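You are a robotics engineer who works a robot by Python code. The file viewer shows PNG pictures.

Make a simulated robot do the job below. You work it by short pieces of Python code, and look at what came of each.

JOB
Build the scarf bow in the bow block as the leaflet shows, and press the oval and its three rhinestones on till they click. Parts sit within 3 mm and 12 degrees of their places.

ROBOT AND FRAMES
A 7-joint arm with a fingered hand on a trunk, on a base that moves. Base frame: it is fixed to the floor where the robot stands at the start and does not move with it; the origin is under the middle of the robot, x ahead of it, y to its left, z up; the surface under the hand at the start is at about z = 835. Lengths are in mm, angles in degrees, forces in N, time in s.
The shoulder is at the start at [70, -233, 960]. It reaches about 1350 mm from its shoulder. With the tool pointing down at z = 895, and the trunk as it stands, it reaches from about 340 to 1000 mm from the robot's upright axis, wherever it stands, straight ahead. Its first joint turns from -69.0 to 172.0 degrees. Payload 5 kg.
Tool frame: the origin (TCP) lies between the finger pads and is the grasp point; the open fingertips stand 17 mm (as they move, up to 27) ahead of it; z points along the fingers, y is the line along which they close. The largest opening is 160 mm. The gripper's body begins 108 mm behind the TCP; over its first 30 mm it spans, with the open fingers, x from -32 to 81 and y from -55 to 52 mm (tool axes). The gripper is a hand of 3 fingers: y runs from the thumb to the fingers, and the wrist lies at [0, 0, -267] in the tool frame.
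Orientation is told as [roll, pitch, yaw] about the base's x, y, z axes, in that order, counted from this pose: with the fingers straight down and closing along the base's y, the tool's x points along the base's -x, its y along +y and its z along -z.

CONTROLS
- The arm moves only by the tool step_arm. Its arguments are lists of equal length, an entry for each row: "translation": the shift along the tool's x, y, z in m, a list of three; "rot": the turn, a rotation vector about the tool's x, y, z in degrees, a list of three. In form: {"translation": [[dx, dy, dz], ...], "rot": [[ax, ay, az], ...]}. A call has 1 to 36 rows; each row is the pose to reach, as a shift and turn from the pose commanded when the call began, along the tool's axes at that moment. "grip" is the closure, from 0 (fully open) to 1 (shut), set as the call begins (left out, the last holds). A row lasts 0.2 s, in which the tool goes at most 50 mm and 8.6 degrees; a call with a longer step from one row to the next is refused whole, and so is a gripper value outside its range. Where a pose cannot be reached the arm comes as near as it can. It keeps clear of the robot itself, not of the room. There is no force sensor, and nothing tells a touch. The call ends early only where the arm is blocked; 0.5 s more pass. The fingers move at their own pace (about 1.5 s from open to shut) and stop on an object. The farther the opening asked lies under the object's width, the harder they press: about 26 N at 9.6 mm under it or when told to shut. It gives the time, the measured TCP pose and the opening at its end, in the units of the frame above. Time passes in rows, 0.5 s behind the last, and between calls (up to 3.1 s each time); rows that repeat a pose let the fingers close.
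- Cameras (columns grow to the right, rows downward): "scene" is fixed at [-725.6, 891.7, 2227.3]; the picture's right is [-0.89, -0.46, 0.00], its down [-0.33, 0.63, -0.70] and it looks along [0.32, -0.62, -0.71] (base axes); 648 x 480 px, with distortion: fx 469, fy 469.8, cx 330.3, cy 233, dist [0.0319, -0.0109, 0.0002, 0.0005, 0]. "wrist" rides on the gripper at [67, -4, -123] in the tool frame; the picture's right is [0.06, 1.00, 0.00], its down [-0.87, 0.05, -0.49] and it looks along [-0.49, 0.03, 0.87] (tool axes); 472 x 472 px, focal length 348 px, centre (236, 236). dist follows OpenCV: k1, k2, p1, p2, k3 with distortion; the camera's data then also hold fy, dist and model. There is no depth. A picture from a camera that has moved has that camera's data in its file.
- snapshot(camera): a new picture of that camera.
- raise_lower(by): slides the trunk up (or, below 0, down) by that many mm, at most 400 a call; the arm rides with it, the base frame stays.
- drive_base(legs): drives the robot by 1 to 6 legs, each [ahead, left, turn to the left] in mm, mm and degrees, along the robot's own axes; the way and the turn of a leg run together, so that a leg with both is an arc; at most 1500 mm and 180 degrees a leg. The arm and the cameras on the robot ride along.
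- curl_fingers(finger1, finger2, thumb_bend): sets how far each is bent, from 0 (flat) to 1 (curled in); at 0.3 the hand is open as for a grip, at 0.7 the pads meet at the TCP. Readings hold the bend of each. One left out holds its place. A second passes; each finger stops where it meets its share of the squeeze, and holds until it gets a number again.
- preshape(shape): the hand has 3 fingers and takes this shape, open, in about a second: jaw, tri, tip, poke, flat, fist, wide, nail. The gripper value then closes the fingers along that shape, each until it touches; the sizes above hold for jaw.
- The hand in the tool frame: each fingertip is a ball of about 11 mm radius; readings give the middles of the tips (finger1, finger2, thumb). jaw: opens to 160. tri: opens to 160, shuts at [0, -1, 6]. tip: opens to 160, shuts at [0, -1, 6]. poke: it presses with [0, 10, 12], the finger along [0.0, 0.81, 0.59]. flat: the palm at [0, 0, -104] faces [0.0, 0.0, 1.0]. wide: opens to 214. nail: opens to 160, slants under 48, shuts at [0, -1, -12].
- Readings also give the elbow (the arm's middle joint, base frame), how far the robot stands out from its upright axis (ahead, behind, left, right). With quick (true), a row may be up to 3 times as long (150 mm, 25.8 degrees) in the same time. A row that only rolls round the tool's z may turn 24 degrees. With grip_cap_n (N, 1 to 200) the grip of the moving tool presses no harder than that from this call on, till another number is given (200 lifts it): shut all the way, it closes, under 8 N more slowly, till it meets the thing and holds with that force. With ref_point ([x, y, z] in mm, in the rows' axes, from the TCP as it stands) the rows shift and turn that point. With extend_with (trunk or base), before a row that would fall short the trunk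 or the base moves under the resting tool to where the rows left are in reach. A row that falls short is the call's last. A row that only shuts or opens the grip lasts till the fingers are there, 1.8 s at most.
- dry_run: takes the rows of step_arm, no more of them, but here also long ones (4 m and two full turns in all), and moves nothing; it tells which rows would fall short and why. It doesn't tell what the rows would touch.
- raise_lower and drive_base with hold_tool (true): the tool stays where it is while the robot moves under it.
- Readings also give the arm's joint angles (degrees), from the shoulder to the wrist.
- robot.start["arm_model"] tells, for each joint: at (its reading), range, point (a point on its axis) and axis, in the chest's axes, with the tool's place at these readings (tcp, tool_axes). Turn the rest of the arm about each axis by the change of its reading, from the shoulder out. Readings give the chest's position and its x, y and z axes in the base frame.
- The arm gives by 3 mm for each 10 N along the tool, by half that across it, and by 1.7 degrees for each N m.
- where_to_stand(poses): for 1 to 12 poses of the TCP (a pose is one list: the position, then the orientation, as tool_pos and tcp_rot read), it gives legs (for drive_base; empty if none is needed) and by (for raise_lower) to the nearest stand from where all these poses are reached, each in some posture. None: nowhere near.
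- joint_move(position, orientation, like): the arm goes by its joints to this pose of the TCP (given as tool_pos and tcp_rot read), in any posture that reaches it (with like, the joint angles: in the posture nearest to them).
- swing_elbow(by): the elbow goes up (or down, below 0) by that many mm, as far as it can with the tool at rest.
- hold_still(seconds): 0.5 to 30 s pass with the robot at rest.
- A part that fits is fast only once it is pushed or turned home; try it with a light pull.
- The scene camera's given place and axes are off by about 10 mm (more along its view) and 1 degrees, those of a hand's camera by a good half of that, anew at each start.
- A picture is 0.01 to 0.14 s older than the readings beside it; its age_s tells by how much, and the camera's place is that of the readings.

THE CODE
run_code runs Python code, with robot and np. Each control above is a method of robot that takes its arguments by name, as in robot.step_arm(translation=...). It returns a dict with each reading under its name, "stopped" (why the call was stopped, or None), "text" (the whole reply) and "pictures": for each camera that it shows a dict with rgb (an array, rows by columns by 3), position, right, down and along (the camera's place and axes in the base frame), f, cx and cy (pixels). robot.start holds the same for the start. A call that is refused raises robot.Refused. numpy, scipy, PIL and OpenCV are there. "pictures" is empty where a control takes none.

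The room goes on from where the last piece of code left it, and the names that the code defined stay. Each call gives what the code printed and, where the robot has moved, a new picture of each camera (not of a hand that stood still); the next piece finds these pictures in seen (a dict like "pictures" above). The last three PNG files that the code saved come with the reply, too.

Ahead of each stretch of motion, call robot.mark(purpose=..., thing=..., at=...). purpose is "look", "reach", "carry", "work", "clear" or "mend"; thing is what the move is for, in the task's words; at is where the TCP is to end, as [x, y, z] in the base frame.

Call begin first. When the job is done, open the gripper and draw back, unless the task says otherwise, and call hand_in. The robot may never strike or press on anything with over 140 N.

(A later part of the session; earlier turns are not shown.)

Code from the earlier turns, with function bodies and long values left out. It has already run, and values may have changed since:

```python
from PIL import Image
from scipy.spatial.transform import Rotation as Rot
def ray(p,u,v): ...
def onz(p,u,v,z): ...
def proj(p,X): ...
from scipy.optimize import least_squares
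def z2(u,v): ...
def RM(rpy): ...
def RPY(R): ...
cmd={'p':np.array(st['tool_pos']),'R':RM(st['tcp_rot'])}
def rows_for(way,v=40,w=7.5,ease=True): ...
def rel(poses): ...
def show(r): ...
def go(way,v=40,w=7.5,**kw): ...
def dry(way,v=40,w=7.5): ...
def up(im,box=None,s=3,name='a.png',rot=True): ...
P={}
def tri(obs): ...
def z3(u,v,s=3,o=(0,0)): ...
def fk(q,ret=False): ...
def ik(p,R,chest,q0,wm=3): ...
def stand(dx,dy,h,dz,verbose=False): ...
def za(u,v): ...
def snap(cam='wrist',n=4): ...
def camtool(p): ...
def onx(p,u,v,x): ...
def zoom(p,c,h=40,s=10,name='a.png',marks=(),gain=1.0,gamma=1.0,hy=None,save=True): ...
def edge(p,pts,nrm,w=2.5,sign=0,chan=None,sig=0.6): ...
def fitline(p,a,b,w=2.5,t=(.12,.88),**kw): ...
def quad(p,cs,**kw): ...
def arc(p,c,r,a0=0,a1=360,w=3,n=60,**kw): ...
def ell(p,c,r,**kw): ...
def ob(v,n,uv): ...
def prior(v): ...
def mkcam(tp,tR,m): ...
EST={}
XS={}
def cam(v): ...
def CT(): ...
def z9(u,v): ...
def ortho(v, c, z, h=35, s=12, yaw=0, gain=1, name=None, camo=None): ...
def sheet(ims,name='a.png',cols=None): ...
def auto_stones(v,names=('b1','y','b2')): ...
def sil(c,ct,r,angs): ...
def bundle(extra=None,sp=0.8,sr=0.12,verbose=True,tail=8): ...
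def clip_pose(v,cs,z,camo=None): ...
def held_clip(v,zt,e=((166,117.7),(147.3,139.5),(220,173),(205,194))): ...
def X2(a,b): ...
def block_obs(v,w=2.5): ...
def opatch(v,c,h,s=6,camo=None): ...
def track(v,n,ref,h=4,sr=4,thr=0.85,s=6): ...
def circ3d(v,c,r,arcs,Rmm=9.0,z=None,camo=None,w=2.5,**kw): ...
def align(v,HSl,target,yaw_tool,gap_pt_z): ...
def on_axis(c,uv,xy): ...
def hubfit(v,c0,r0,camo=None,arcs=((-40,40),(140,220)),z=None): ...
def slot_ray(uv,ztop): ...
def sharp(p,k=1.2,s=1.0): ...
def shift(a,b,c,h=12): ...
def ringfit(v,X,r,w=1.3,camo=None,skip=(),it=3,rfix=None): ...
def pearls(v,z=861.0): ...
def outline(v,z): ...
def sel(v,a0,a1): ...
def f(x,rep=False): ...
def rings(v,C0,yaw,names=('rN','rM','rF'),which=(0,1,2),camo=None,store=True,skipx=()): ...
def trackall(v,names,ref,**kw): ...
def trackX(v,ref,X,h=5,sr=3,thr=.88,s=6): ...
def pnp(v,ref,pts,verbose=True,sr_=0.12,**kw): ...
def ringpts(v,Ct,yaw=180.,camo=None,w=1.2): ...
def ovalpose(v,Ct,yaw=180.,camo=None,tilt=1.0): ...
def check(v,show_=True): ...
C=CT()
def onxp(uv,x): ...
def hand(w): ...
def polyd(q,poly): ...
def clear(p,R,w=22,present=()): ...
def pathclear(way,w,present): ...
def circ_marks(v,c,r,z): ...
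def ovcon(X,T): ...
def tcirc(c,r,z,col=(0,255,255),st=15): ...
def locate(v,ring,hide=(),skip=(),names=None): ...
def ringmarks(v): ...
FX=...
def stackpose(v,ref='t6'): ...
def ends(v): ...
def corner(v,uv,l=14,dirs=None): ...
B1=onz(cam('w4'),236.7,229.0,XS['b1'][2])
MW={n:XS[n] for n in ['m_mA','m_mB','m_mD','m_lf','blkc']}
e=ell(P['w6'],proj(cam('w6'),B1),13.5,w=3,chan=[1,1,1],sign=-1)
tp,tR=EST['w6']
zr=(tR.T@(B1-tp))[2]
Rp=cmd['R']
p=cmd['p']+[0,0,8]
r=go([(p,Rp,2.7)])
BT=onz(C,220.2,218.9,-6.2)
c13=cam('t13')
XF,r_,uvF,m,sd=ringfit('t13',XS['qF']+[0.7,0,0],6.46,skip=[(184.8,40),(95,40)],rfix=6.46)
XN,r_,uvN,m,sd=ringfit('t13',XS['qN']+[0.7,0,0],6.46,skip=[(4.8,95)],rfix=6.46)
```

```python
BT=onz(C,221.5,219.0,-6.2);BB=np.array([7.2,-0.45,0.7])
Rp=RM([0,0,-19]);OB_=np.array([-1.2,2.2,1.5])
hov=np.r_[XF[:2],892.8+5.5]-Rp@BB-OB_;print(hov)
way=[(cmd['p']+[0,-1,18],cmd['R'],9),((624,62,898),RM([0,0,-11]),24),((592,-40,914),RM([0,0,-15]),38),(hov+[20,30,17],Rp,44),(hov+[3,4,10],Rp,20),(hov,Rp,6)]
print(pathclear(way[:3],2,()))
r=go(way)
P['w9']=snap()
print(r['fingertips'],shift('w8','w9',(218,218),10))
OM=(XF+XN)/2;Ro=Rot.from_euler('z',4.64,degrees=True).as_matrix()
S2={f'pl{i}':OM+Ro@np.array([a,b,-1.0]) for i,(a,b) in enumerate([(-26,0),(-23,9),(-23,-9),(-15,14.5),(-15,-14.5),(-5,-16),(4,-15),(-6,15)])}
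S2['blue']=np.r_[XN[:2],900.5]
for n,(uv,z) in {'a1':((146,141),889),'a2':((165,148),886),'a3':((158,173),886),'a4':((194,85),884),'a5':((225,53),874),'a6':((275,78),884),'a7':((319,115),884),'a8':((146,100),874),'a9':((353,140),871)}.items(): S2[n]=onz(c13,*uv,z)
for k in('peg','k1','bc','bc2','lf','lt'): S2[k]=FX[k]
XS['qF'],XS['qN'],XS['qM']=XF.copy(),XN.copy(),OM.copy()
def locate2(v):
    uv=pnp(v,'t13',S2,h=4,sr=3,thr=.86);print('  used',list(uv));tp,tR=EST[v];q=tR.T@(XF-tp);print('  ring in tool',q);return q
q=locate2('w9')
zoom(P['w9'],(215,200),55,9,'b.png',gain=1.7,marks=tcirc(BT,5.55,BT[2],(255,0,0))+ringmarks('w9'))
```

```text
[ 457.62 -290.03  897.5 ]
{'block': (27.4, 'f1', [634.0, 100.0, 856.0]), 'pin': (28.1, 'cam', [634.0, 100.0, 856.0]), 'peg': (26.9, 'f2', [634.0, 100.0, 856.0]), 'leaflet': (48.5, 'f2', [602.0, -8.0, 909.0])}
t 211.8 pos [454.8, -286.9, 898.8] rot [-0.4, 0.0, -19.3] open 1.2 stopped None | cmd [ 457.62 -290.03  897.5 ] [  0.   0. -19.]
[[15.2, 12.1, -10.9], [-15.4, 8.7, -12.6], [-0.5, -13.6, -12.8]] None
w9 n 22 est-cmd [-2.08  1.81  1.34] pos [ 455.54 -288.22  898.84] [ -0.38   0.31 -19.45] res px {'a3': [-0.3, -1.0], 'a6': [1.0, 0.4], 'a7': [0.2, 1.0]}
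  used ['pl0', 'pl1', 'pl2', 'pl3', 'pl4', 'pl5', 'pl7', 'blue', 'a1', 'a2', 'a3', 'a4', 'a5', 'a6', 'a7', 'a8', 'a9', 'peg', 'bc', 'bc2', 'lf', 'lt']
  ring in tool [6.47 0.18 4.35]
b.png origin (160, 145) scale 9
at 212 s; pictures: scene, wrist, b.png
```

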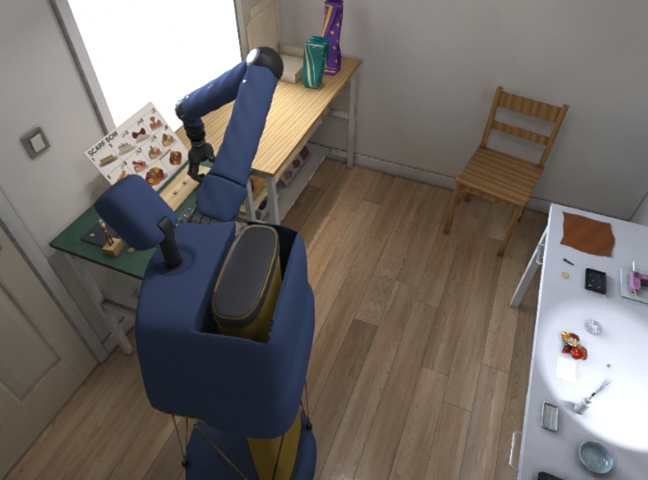

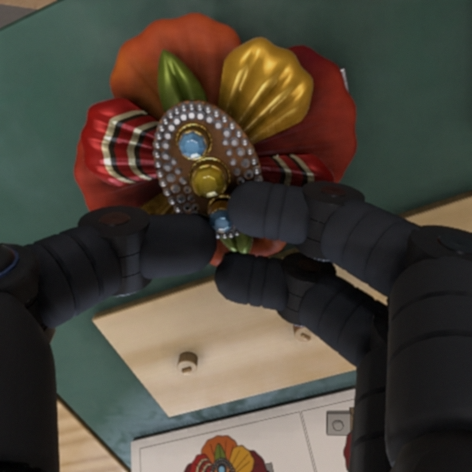

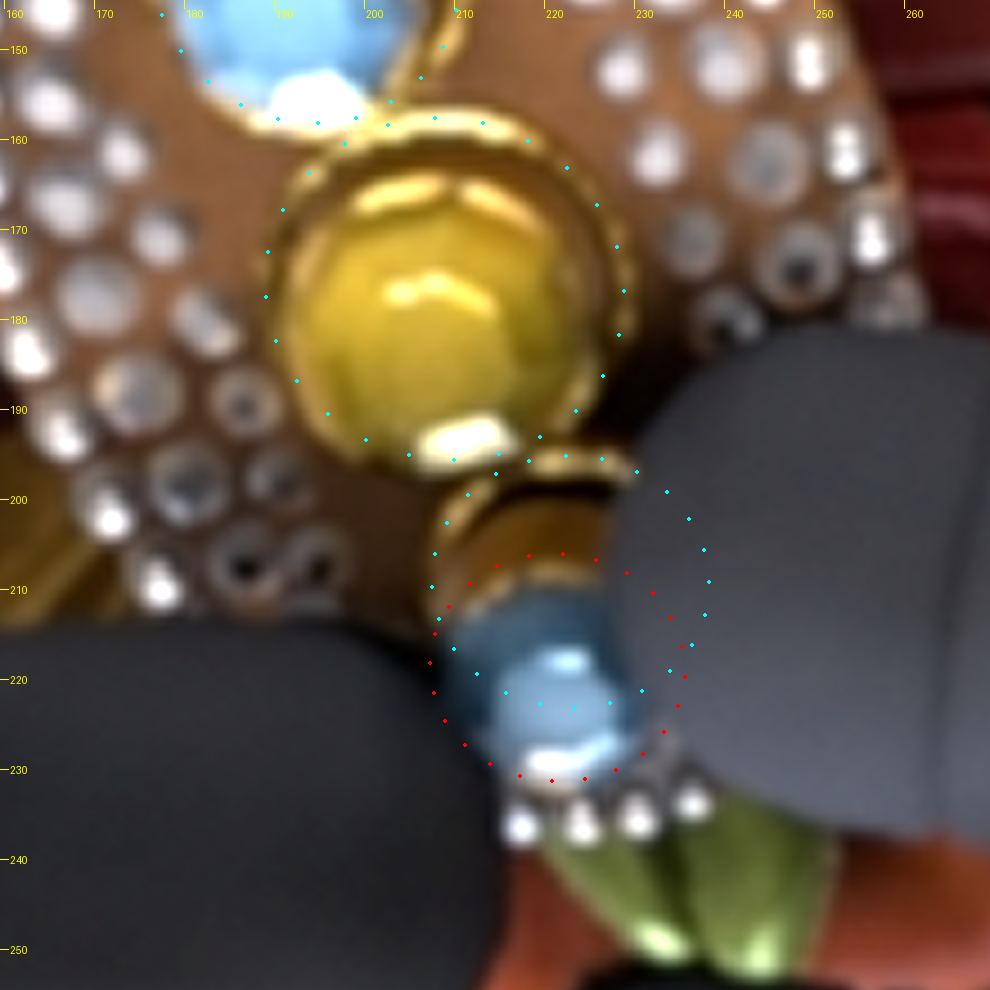

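```python
Rp=cmd['R'];p=cmd['p']+Rp@np.array([-0.65,0.45,2.2])
r=go([(p,Rp,1.3)])
P['w10']=snap()
q=locate2('w10')
print(r['fingertips'],shift('w9','w10',(219,218),8))
zoom(P['w10'],(220,208),35,13,'b.png',gain=2.2,marks=tcirc(np.array([7.05,-0.3,0]),5.5,0.7,(255,0,0))+ringmarks('w10'))
```

```text
t 212.4 pos [455.7, -288.5, 897.5] rot [-0.4, 0.0, -19.3] open 1.1 stopped None | cmd [ 458.38 -289.82  895.3 ] [  0.   0. -19.]
w10 n 23 est-cmd [-1.92  1.86  2.64] pos [ 456.46 -287.96  897.94] [ -0.4    0.35 -19.44] res px {'a3': [-0.3, -1.2], 'a5': [-2.1, -1.0], 'a6': [1.0, 0.7], 'a7': [0.0, 1.0], 'a8': [0.5, -0.4], 'a9': [-0.1, 0.6], 'k1': [0.9, -0.5]}
  used ['pl0', 'pl1', 'pl2', 'pl3', 'pl4', 'pl5', 'pl7', 'blue', 'a1', 'a2', 'a3', 'a4', 'a5', 'a6', 'a7', 'a8', 'a9', 'peg', 'k1', 'bc', 'bc2', 'lf', 'lt']
  ring in tool [ 7.25 -0.37  3.46]
[[15.2, 12.1, -10.9], [-15.4, 8.7, -12.6], [-0.5, -13.6, -12.8]] (array([-0.01,  0.03]), 1.0)
b.png origin (185, 173) scale 13
at 212 s; pictures: scene, wrist, b.png
```

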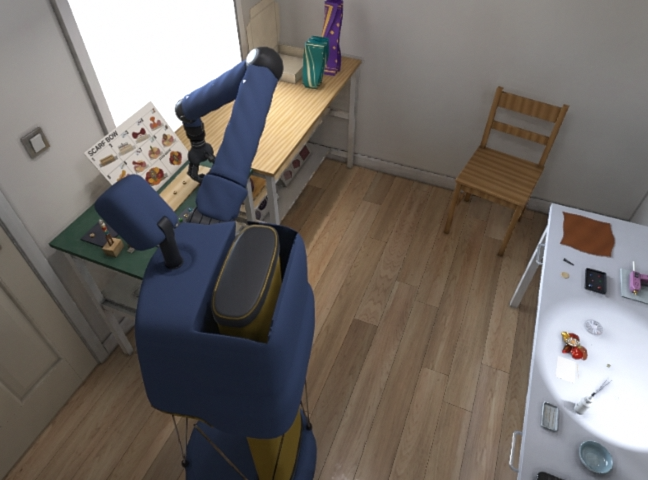

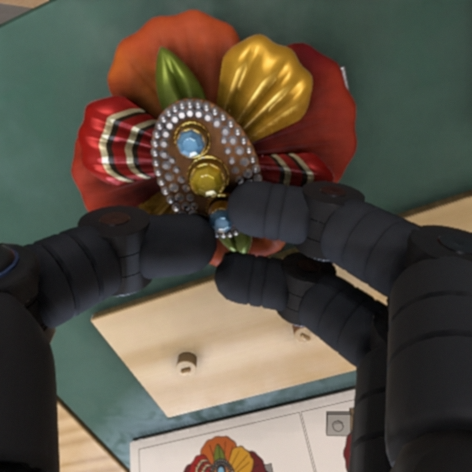

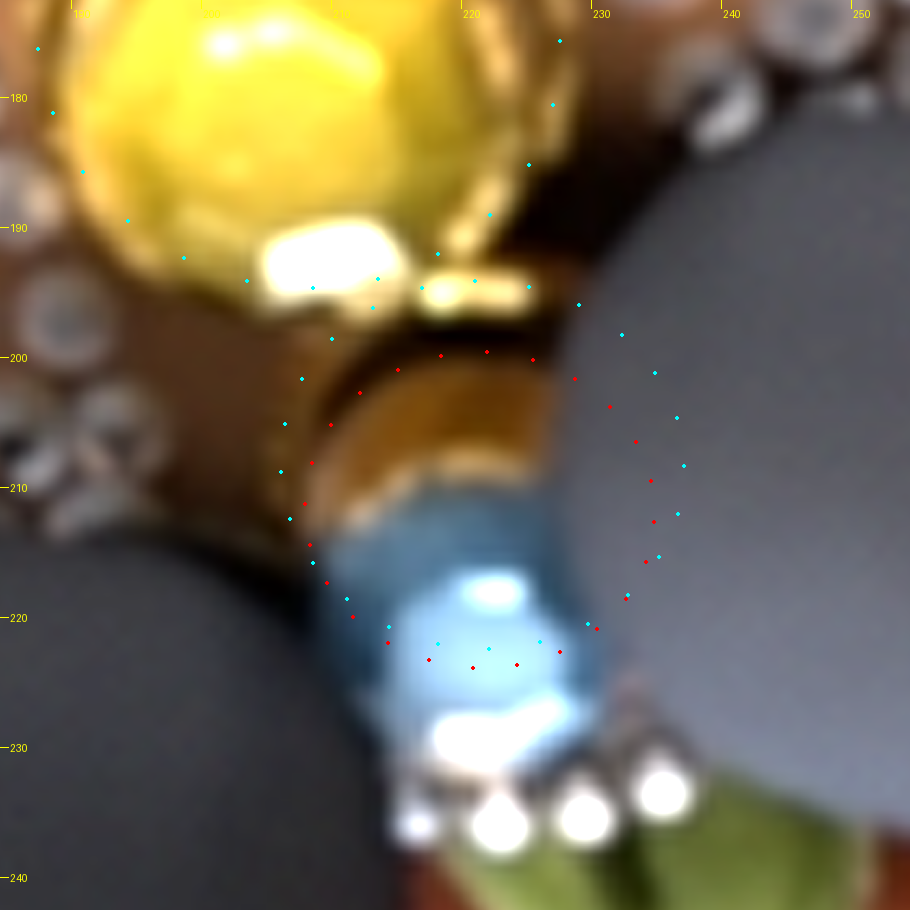

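```python
robot.mark(purpose='work',thing='blue rhinestone',at=[456.4,-288.0,893.5])
Rp=cmd['R'];p0=cmd['p'].copy()
r=go([(np.r_[p0[:2],891.4],Rp,1.4)])
P['w11']=snap()
q=locate2('w11');print(r['fingertips'],shift('w10','w11',(219,218),8))
ok=abs(q[0]-7.0)<0.9 and abs(q[1]+0.3)<0.9
if ok:
    r=go([(np.r_[p0[:2],887.3],Rp,1.4)],grip=1.0,grip_cap_n=8)
    P['w12']=snap()
    q=locate2('w12');print(r['fingertips'],shift('w11','w12',(219,218),8))
sheet([zoom(P[v],(220,208),33,12,gain=2.2,save=False) for v in ('w11','w12') if v in P],'a.png')
```

```text
t 213.1 pos [456.6, -288.5, 892.8] rot [-0.4, 0.0, -19.3] open 1.2 stopped None | cmd [ 458.38 -289.82  891.4 ] [  0.   0. -19.]
w11 n 22 est-cmd [-1.78  1.81  2.25] pos [ 456.6  -288.    893.65] [ -0.2    0.14 -19.43] res px {'blue': [-0.3, -0.5], 'a1': [-0.5, 0.0], 'a6': [0.8, 0.4], 'a7': [0.2, 0.9], 'a8': [0.6, -0.1], 'a9': [0.1, 1.0], 'lt': [0.1, -0.5]}
  used ['pl0', 'pl1', 'pl2', 'pl3', 'pl4', 'pl5', 'pl7', 'blue', 'a1', 'a2', 'a3', 'a4', 'a6', 'a7', 'a8', 'a9', 'peg', 'k1', 'bc', 'bc2', 'lf', 'lt']
  ring in tool [ 7.42 -0.4  -0.86]
[[15.2, 12.1, -10.9], [-15.4, 8.7, -12.6], [-0.5, -13.6, -12.8]] (array([-0.04, -0.07]), 0.98)
t 214.1 pos [456.7, -288.0, 891.8] rot [-0.4, 0.1, -19.3] open 1.1 stopped None | cmd [ 458.38 -289.82  887.3 ] [  0.   0. -19.]
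w12 n 20 est-cmd [-1.86  1.8   4.22] pos [ 456.52 -288.02  891.52] [  0.06  -0.09 -19.41] res px {'pl0': [-0.0, -0.7], 'pl1': [-0.1, -0.7], 'pl2': [-0.1, -0.7], 'pl3': [-0.3, -0.6], 'pl5': [-0.6, 0.4], 'blue': [-0.8, -1.3], 'a4': [1.1, 0.5], 'a6': [0.4, 0.8], 'a7': [0.2, 0.8], 'a8': [1.9, 0.6], 'a9': [0.6, 2.4], 'peg': [0.5, 0.4], 'k1': [0.6, -0.1], 'bc': [-0.0, 1.2], 'lt': [-0.2, -1.2]}
  used ['pl0', 'pl1', 'pl2', 'pl3', 'pl4', 'pl5', 'blue', 'a1', 'a2', 'a4', 'a6', 'a7', 'a8', 'a9', 'peg', 'k1', 'bc', 'bc2', 'lf', 'lt']
  ring in tool [ 7.35 -0.35 -3.03]
[[15.2, 12.1, -10.9], [-15.1, 6.6, -13.8], [-0.5, -13.6, -12.8]] (array([-0.34,  0.95]), 0.96)
at 214 s; pictures: scene, wrist, a.png
```

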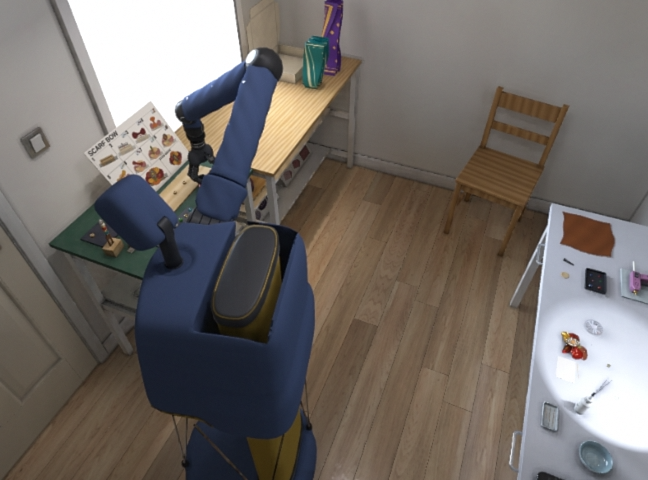

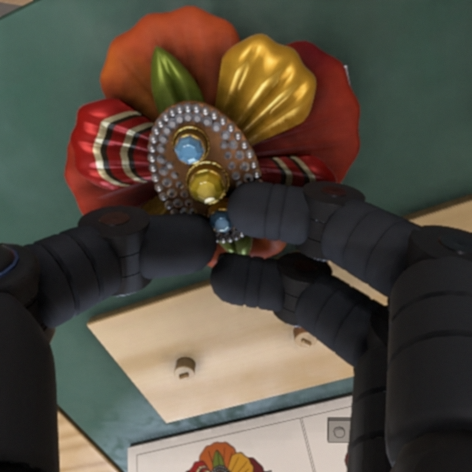

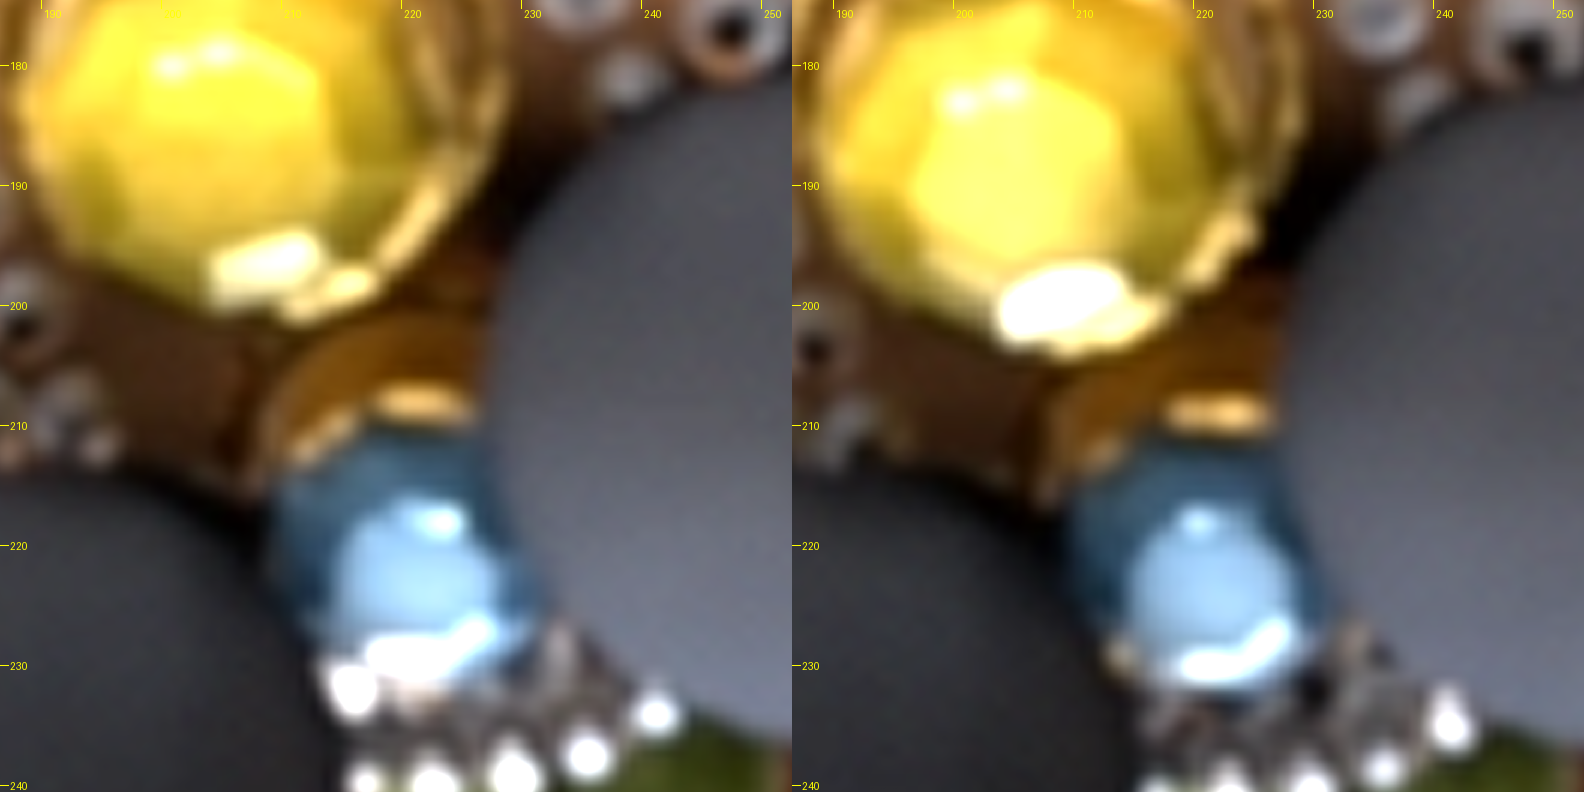

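```python
OVF={n:X for n,X in S2.items() if n[:2]=='pl' or n=='blue'};OVF['yel']=np.r_[OM[:2],900.5]
FXK={k:FX[k] for k in('peg','bc','bc2','lf','lt')}
def ovalmove(v,ref='w10'):
    pnp(v,ref,FXK,h=7,sr=4,thr=.9);c=cam(v);O_=XF;x=np.zeros(6);keep=EST[v]
    for it in range(3):
        Rr=Rot.from_rotvec(np.radians(x[3:])).as_matrix();EST[v]=(O_+Rr.T@(keep[0]-O_-x[:3]),Rr.T@keep[1])
        q={n:trackX(v,ref,X,h=4,sr=3,thr=.8) for n,X in OVF.items()};q={n:a for n,a in q.items() if a is not None}
        def f(x):
            Rr=Rot.from_rotvec(np.radians(x[3:])).as_matrix()
            return np.r_[np.ravel([(proj(c,O_+x[:3]+Rr@(OVF[n]-O_))-a)/.25 for n,a in q.items()]),x[3:]/5]
        s=least_squares(f,x,loss='soft_l1');x=s.x
    EST[v]=keep;print('   oval shift at far ring',x[:3],'turn',x[3:],len(q),'rms',(np.std(s.fun)*.25).round(2));return x
for v in ['w9','w11','w12']: ovalmove(v)
sheet([zoom(P[v],(220,150),150,3,gain=1.5,hy=150,save=False) for v in('w11','w12')],'a.png')
```

```text
w9 n 5 est-cmd [-2.3   1.59  1.08] pos [ 455.32 -288.44  898.58] [ -0.35   0.23 -19.36] res px {}
   oval shift at far ring [-0.19 -0.27 -0.38] turn [-0.36 -0.04  0.05] 10 rms 0.07
w11 n 5 est-cmd [-1.6   1.56  1.92] pos [ 456.78 -288.26  893.32] [ -0.32   0.14 -19.34] res px {}
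   oval shift at far ring [ 0.34 -0.37 -1.19] turn [-0.47  1.04 -0.01] 10 rms 0.11
w12 n 5 est-cmd [-1.05  1.88  4.72] pos [ 457.34 -287.94  892.02] [ -0.37   0.23 -19.38] res px {}
   oval shift at far ring [ 1.09  0.06 -0.77] turn [0.06 2.64 0.01] 9 rms 0.16
at 214 s; pictures: a.png
```

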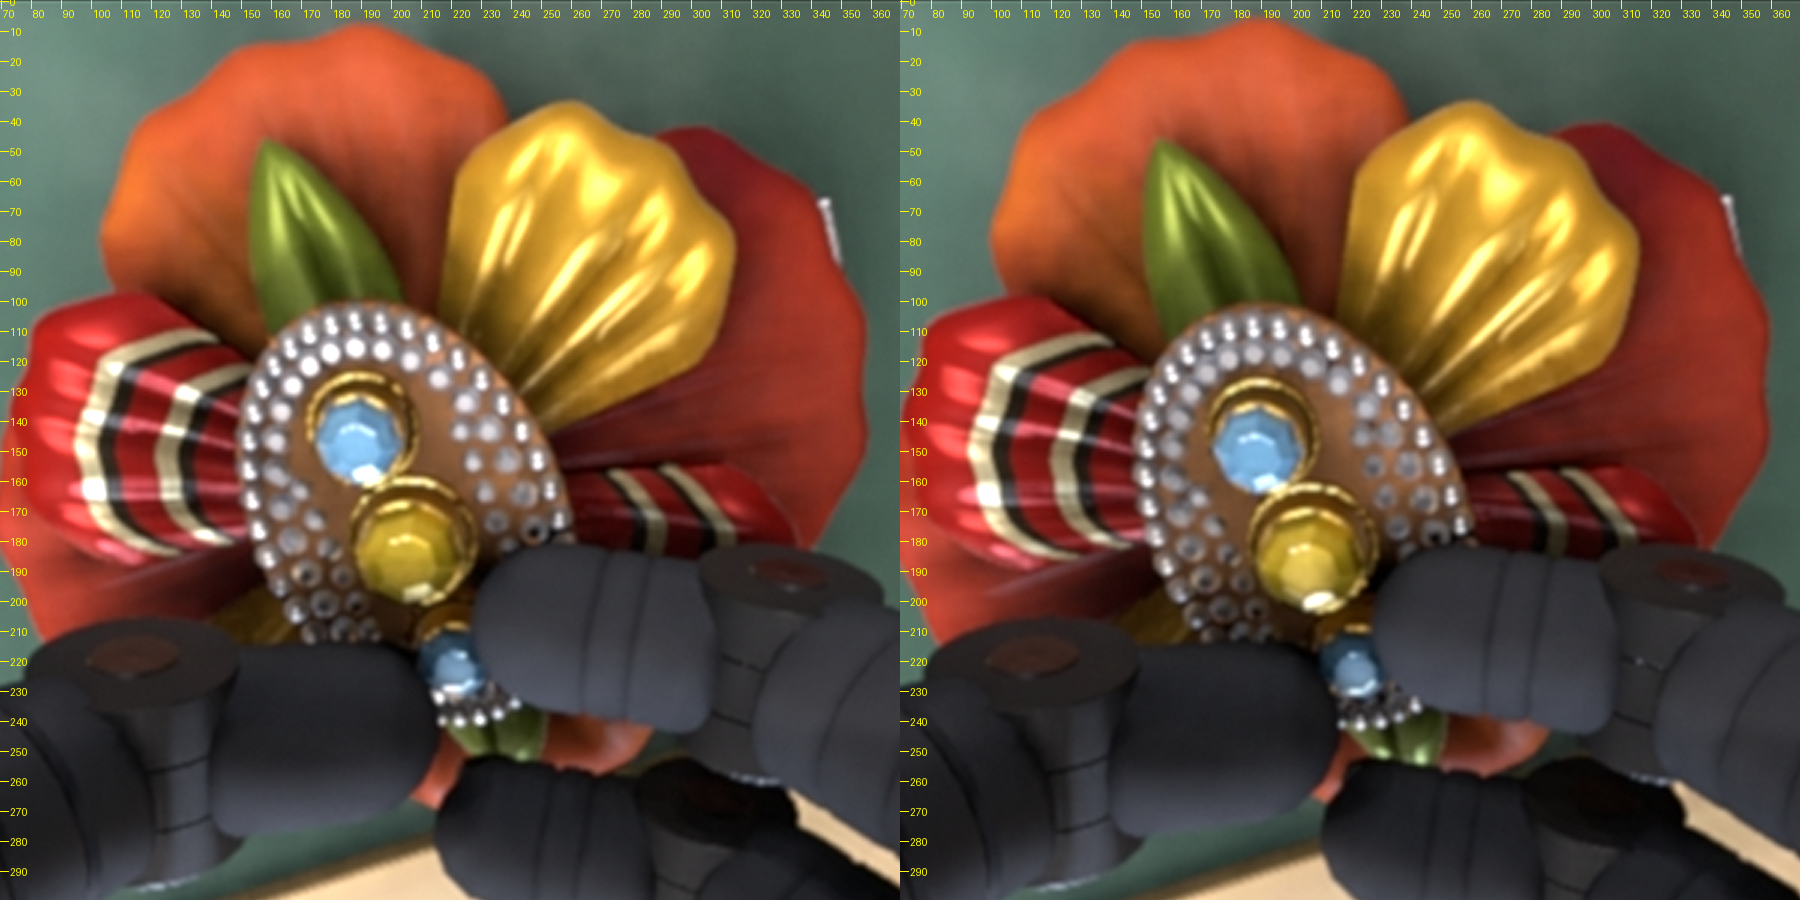

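```python
Rp=cmd['R'];p0=cmd['p'].copy()
r=go([(p0+[0,0,-1.6],Rp),(p0+[0,0,-1.6],Rp)])
P['w13']=snap(n=2);ovalmove('w13')
r=go([(np.r_[p0[:2],890.8],Rp,2.6),(np.r_[p0[:2],893.6],Rp,1.4)],grip=1.0,grip_cap_n=5)
P['w14']=snap();ovalmove('w14')
print(r['fingertips'])
for c in [(220,218),(206,185),(186,147),(185,112),(232,240),(185,368),(303,335)]: print(c,shift('w11','w13',c,7),shift('w11','w14',c,7))
sheet([zoom(P[v],(218,205),36,11,gain=2.2,save=False) for v in ('w11','w14')],'a.png')
```

```text
t 214.6 pos [457.7, -288.8, 890.8] rot [-0.4, 0.1, -19.3] open 1.2 stopped None | cmd [ 458.38 -289.82  885.7 ] [  0.   0. -19.]
w13 n 5 est-cmd [-0.38  1.8   5.7 ] pos [ 458.   -288.01  891.4 ] [ -0.34   0.22 -19.36] res px {}
   oval shift at far ring [ 1.78  0.07 -1.61] turn [-0.24  3.77  0.11] 8 rms 0.1
t 215.8 pos [456.5, -287.5, 895.2] rot [-0.3, 0.0, -19.3] open 0.0 stopped None | cmd [ 458.38 -289.82  893.6 ] [  0.   0. -19.]
w14 n 5 est-cmd [-1.02  1.52  1.25] pos [ 457.37 -288.29  894.85] [ -0.34   0.19 -19.37] res px {}
   oval shift at far ring [ 1.12 -0.36  0.86] turn [0.09 1.13 0.01] 10 rms 0.11
[[14.8, 11.7, -11.4], [-15.3, 7.1, -13.0], [-0.5, -13.6, -12.8]]
(220, 218) (array([0.2 , 1.19]), 0.98) (array([-0.41, -0.87]), 0.96)
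(206, 185) (array([-0.63,  4.33]), 0.65) (array([-0.04,  1.11]), 0.99)
(186, 147) (array([-0.64,  3.92]), 0.82) (array([-0.21,  0.92]), 0.97)
(185, 112) (array([-0.68,  2.49]), 0.69) (array([0.05, 0.8 ]), 0.97)
(232, 240) (array([0.21, 0.47]), 0.92) (array([0.09, 0.81]), 0.97)
(185, 368) (array([-1.05,  1.43]), 0.97) (array([ 0.11, -2.1 ]), 1.0)
(303, 335) (array([-0.45,  1.48]), 0.95) (array([-0.89, -1.68]), 0.89)
at 216 s; pictures: scene, wrist, a.png
```

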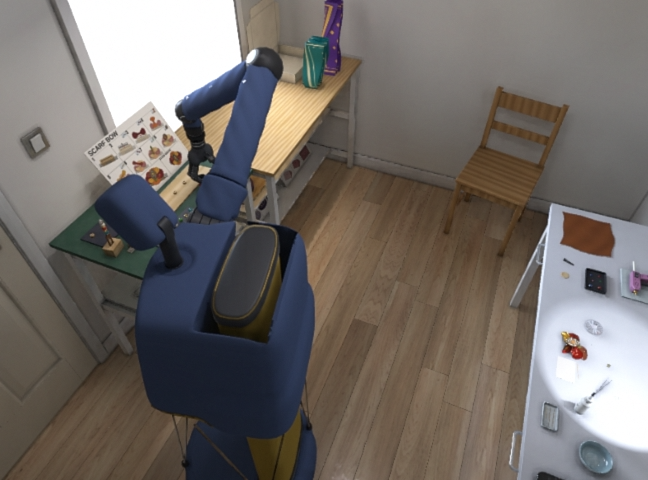

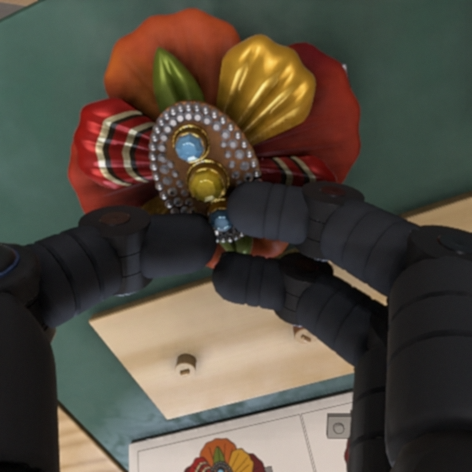

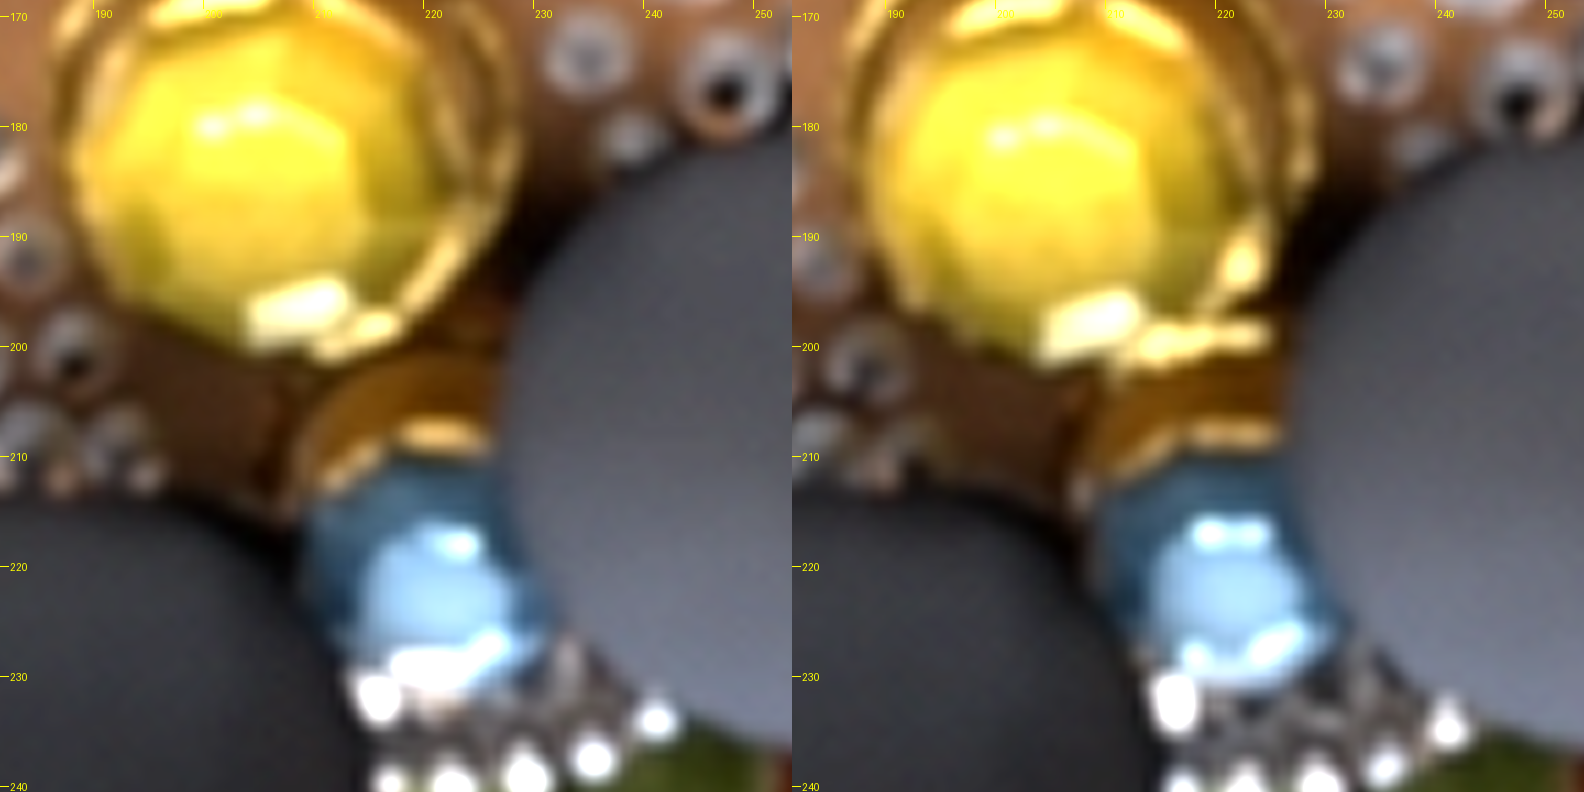

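```python
c10=cam('w10');keepO=OVF
OVF={n:onz(c10,*uv,z) for n,(uv,z) in {'a':((108,121),889),'b':((131,131),886),'c':((125,170),886),'d':((160,50),884),'e':((190,12),874),'f':((258,37),884),'g':((308,85),884),'h':((110,70),874),'i':((354,125),871),'j':((300,47),871),'k':((280,163),886),'l':((78,175),871)}.items()}
OVF.update(keepO)
for v in ['w9','w11','w12','w14']:
    x=ovalmove(v);Rr=Rot.from_rotvec(np.radians(x[3:])).as_matrix();E=np.r_[OM[:2],863]-XF;print('      clip middle moves',x[:3]+Rr@E-E)
OVF=keepO
```

```text
w9 n 5 est-cmd [-2.3   1.59  1.08] pos [ 455.32 -288.44  898.58] [ -0.35   0.23 -19.36] res px {}
   oval shift at far ring [-0.19 -0.26 -0.29] turn [-0.04 -0.15  0.05] 22 rms 0.42
      clip middle moves [-0.11 -0.3  -0.33]
w11 n 5 est-cmd [-1.6   1.56  1.92] pos [ 456.78 -288.25  893.32] [ -0.32   0.14 -19.34] res px {}
   oval shift at far ring [ 0.31 -0.35 -0.89] turn [-0.15  0.58  0.  ] 22 rms 0.75
      clip middle moves [-0.01 -0.44 -0.73]
w12 n 5 est-cmd [-1.04  1.83  4.7 ] pos [ 457.34 -287.99  892.  ] [ -0.36   0.23 -19.37] res px {}
   oval shift at far ring [ 1.14 -0.09 -0.97] turn [-0.27  2.5  -0.06] 20 rms 0.31
      clip middle moves [-0.22 -0.22 -0.28]
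w14 n 5 est-cmd [-1.02  1.53  1.25] pos [ 457.37 -288.29  894.85] [ -0.34   0.19 -19.37] res px {}
   oval shift at far ring [ 1.14 -0.37  1.02] turn [0.32 0.64 0.03] 22 rms 0.59
      clip middle moves [ 0.78 -0.2   1.19]
at 216 s; pictures: none, as the robot has not moved
```

```python
WG={n:onz(c10,*uv,z) for n,(uv,z) in {'a':((108,121),889),'b':((131,131),886),'c':((125,170),886),'d':((160,50),884),'e':((190,12),874),'f':((258,37),884),'g':((308,85),884),'h':((110,70),874),'i':((354,125),871),'j':((300,47),871),'k':((280,163),886),'l':((78,175),871)}.items()}
OVF={**keepO,**WG}
def clipmove(v):
    x=ovalmove(v);Rr=Rot.from_rotvec(np.radians(x[3:])).as_matrix()
    for e in(-40,0,40):
        E=np.r_[OM[:2],863]+e*np.array([np.cos(np.radians(94.6)),np.sin(np.radians(94.6)),0])-XF;print('      clip',e,x[:3]+Rr@E-E)
Rp=cmd['R'];p0=cmd['p'].copy()
r=go([(np.r_[p0[:2]+[-0.7,0.1],891.2],Rp,1.3)])
P['w15']=snap();clipmove('w15')
```

```text
t 216.4 pos [456.3, -287.5, 893.3] rot [-0.3, 0.0, -19.3] open 0.1 stopped None | cmd [ 457.68 -289.72  891.2 ] [  0.   0. -19.]
w15 n 5 est-cmd [-0.63  1.73  1.8 ] pos [ 457.06 -287.99  893.  ] [ -0.3    0.14 -19.35] res px {}
   oval shift at far ring [ 0.86 -0.02 -0.72] turn [-0.05  0.46 -0.03] 22 rms 0.48
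      clip -40 [ 0.59 -0.04 -0.59]
      clip 0 [ 0.61 -0.04 -0.6 ]
      clip 40 [ 0.63 -0.04 -0.62]
at 216 s; pictures: scene, wrist
```

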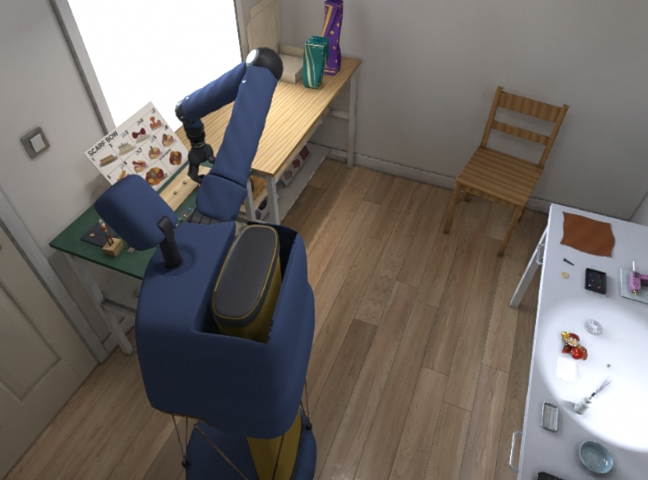

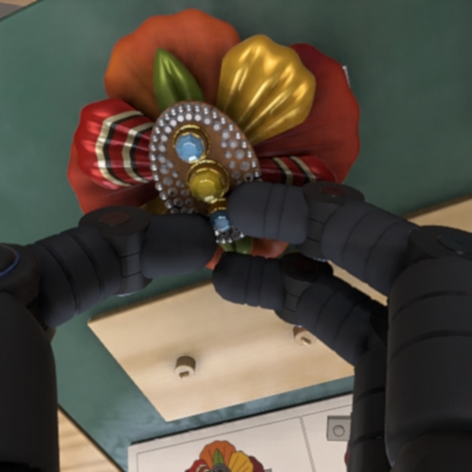

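```python
robot.mark(purpose='clear',thing='scarf bow',at=[482.0,-282.0,985.0])
Rp=cmd['R'];p=cmd['p'].copy()
r=go([(p+[0,0,.8],Rp),(p+[0,0,1.5],Rp),(p+[0,0,8],Rp,7),(p+[2,0,42],Rp,17)],grip=0.88)
r=go([((484,-284,985),RM([0,0,4.6]),18)],grip=0.0,grip_cap_n=200)
P['z1']=snap(n=6)
print(r['fingertips'],r['opening'] if 'opening' in r else '')
up(np.clip(P['z1']['rgb']*1.25,0,255).astype(np.uint8),None,2.5,'a.png',rot=True)
ortho('z1',np.r_[OM[:2],0],886,80,7,yaw=4.6,gain=1.35,name='b.png')
```

```text
t 219.0 pos [457.8, -287.1, 933.4] rot [-0.3, 0.0, -19.3] open 19.0 stopped None | cmd [ 459.68 -289.72  933.2 ] [  0.   0. -19.]
t 220.2 pos [479.9, -281.8, 985.8] rot [0.0, 0.1, 4.6] open 156.6 stopped None | cmd [ 484. -284.  985.] [0.  0.  4.6]
[[15.1, 86.5, 7.3], [-14.6, 85.8, 7.0], [-0.5, -88.9, 6.1]] 156.6
at 220 s; pictures: scene, wrist, a.png, b.png
```

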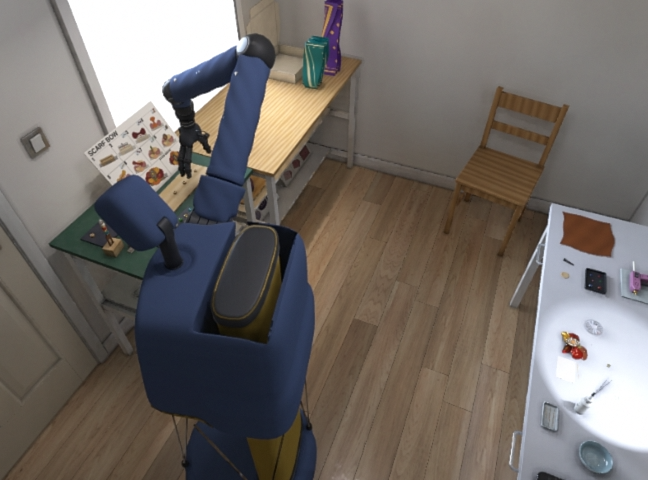

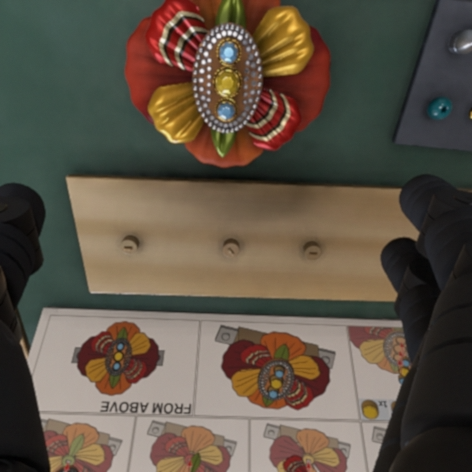

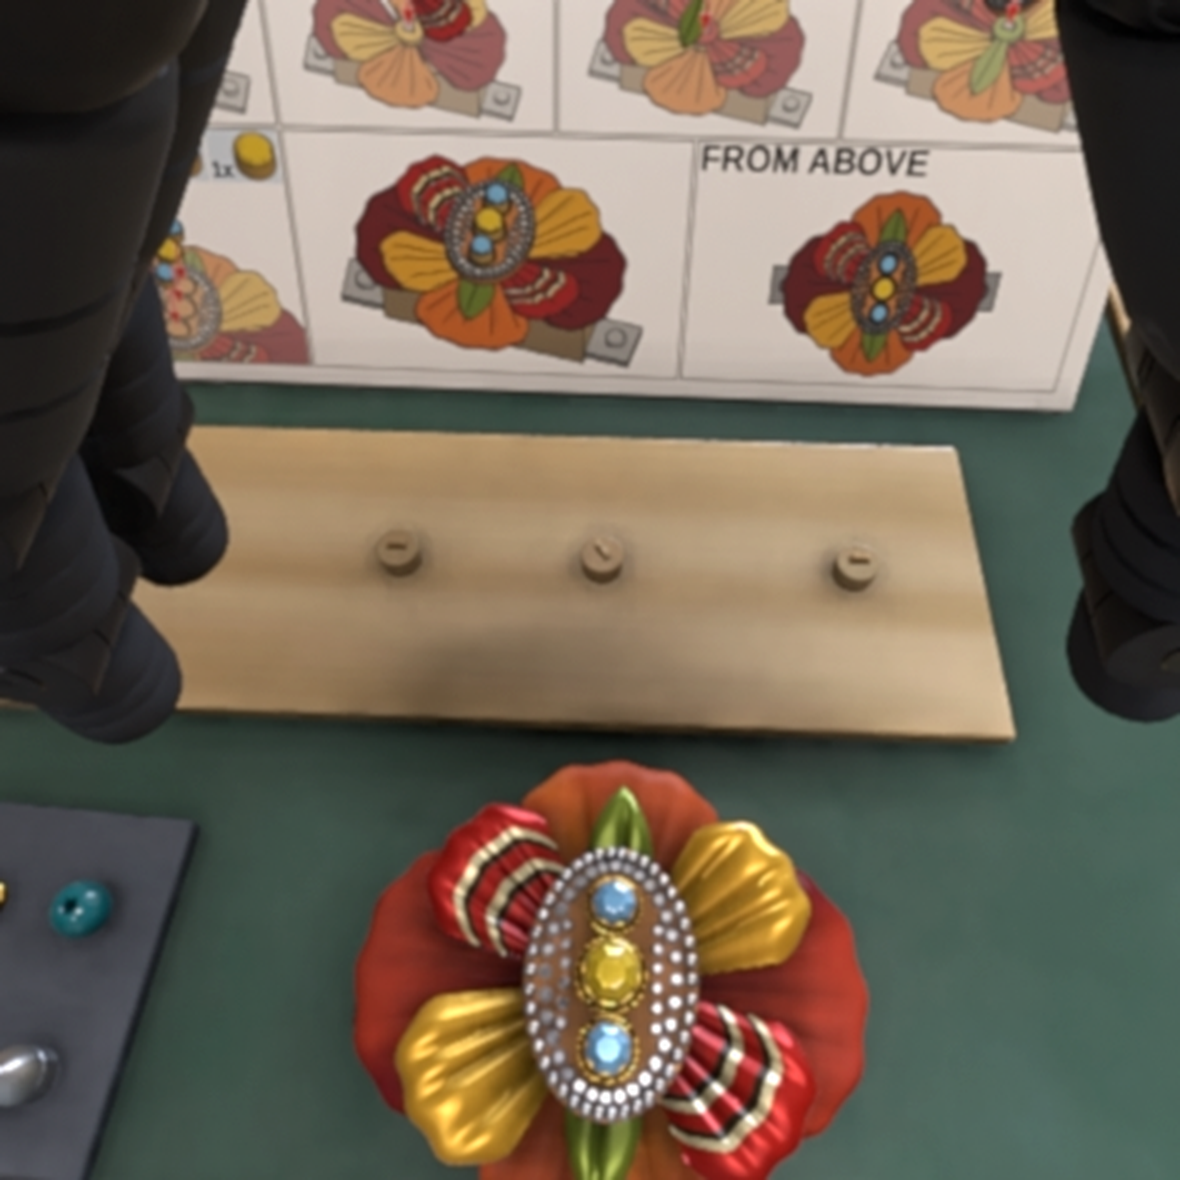

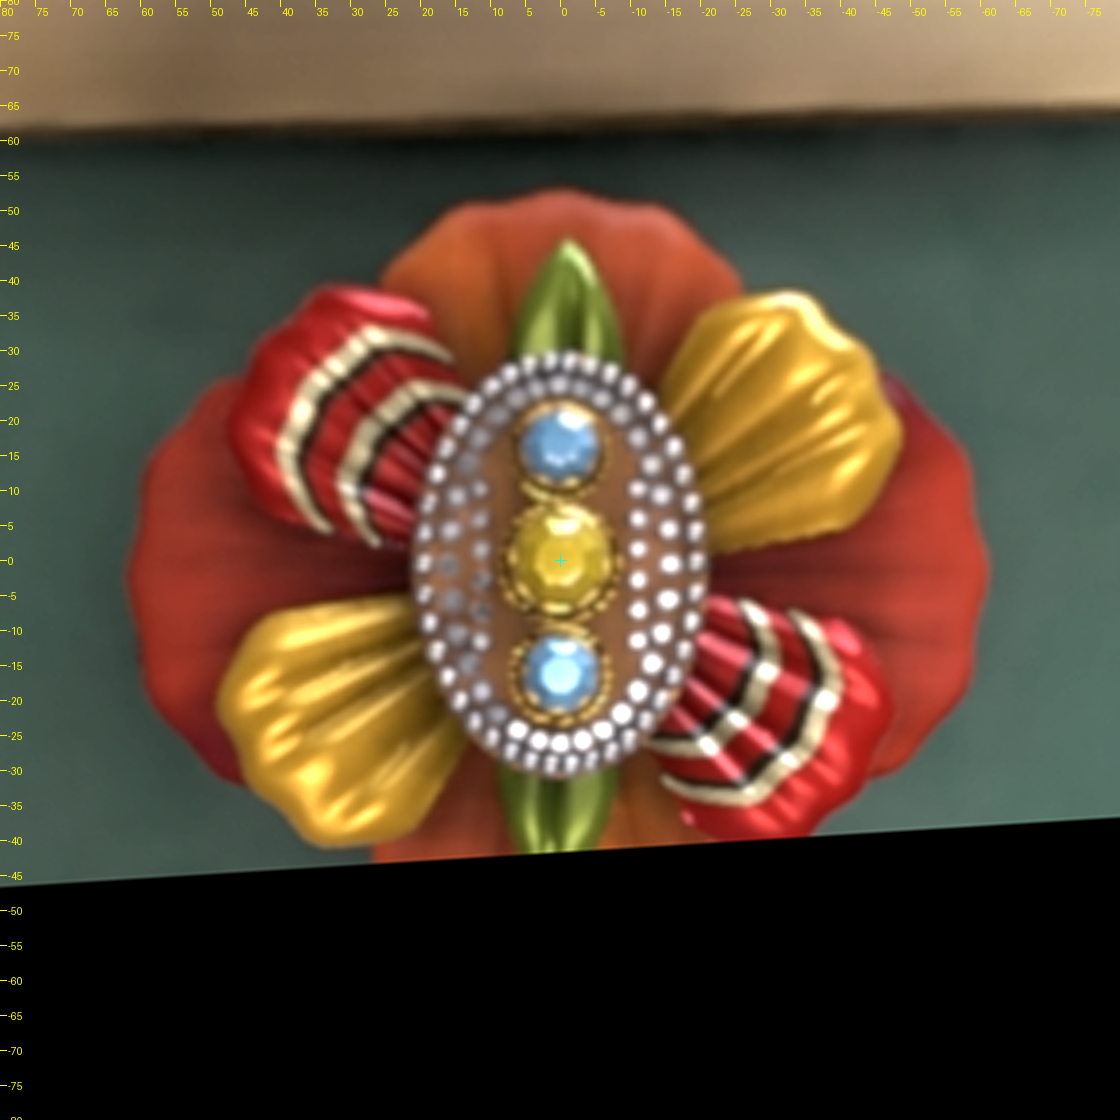

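```python
cz=cam('z1');print('teal bead',onz(cz,439,108,XS['teal'][2]),XS['teal'])
# angles to the block's axis, read in the top view (7 px/mm)
for n,a,b in [('dark red',(127,578),(990,562)),('yellow',(272,775),(858,345)),('patterned',(272,345),(848,790)),('leaves',(555,850),(568,240)),('oval',(562,674),(559,446))]:
    print(n,round(float(np.degrees(np.arctan2(-(b[1]-a[1]),b[0]-a[0]))),1))
for n,uv in [('blue near',(229,52)),('yellow',(227.5,83)),('blue far',(226,111.5))]: print(n,Ro.T@(onz(cz,*uv,901.5)-OM))
sc=snap('scene',4)
s0=robot.start['pictures']['scene']['rgb']
W=Image.new('RGB',(1760,880))
for i,im in enumerate([s0,sc['rgb']]): W.paste(Image.fromarray(im[70:290,40:260]).resize((880,880),Image.LANCZOS),(880*i,0))
W.save('a.png')
```

```text
teal bead [ 432.98 -133.74  851.54] [ 433.96 -133.87  851.54]
dark red 1.1
yellow 36.3
patterned -37.7
leaves 88.8
oval 90.8
blue near [-16.86   0.48   6.97]
yellow [-1.39  0.44  6.97]
blue far [13.98  0.33  6.97]
at 220 s; pictures: a.png
```

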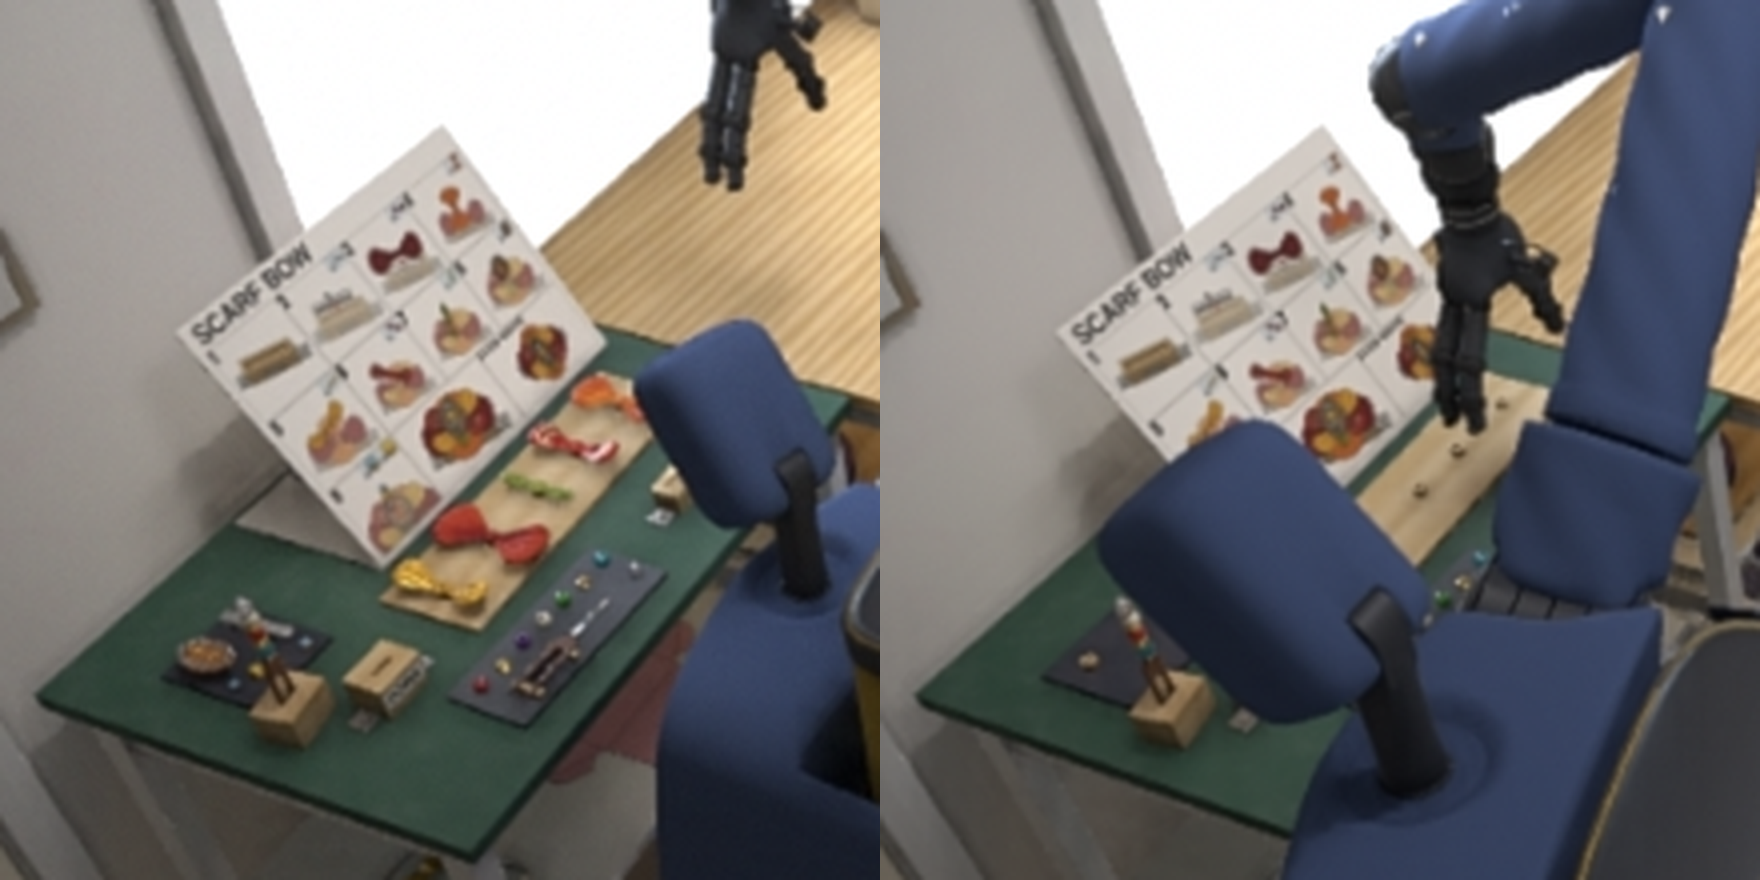

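Request:
hand_in()

```text
Handed in.
```

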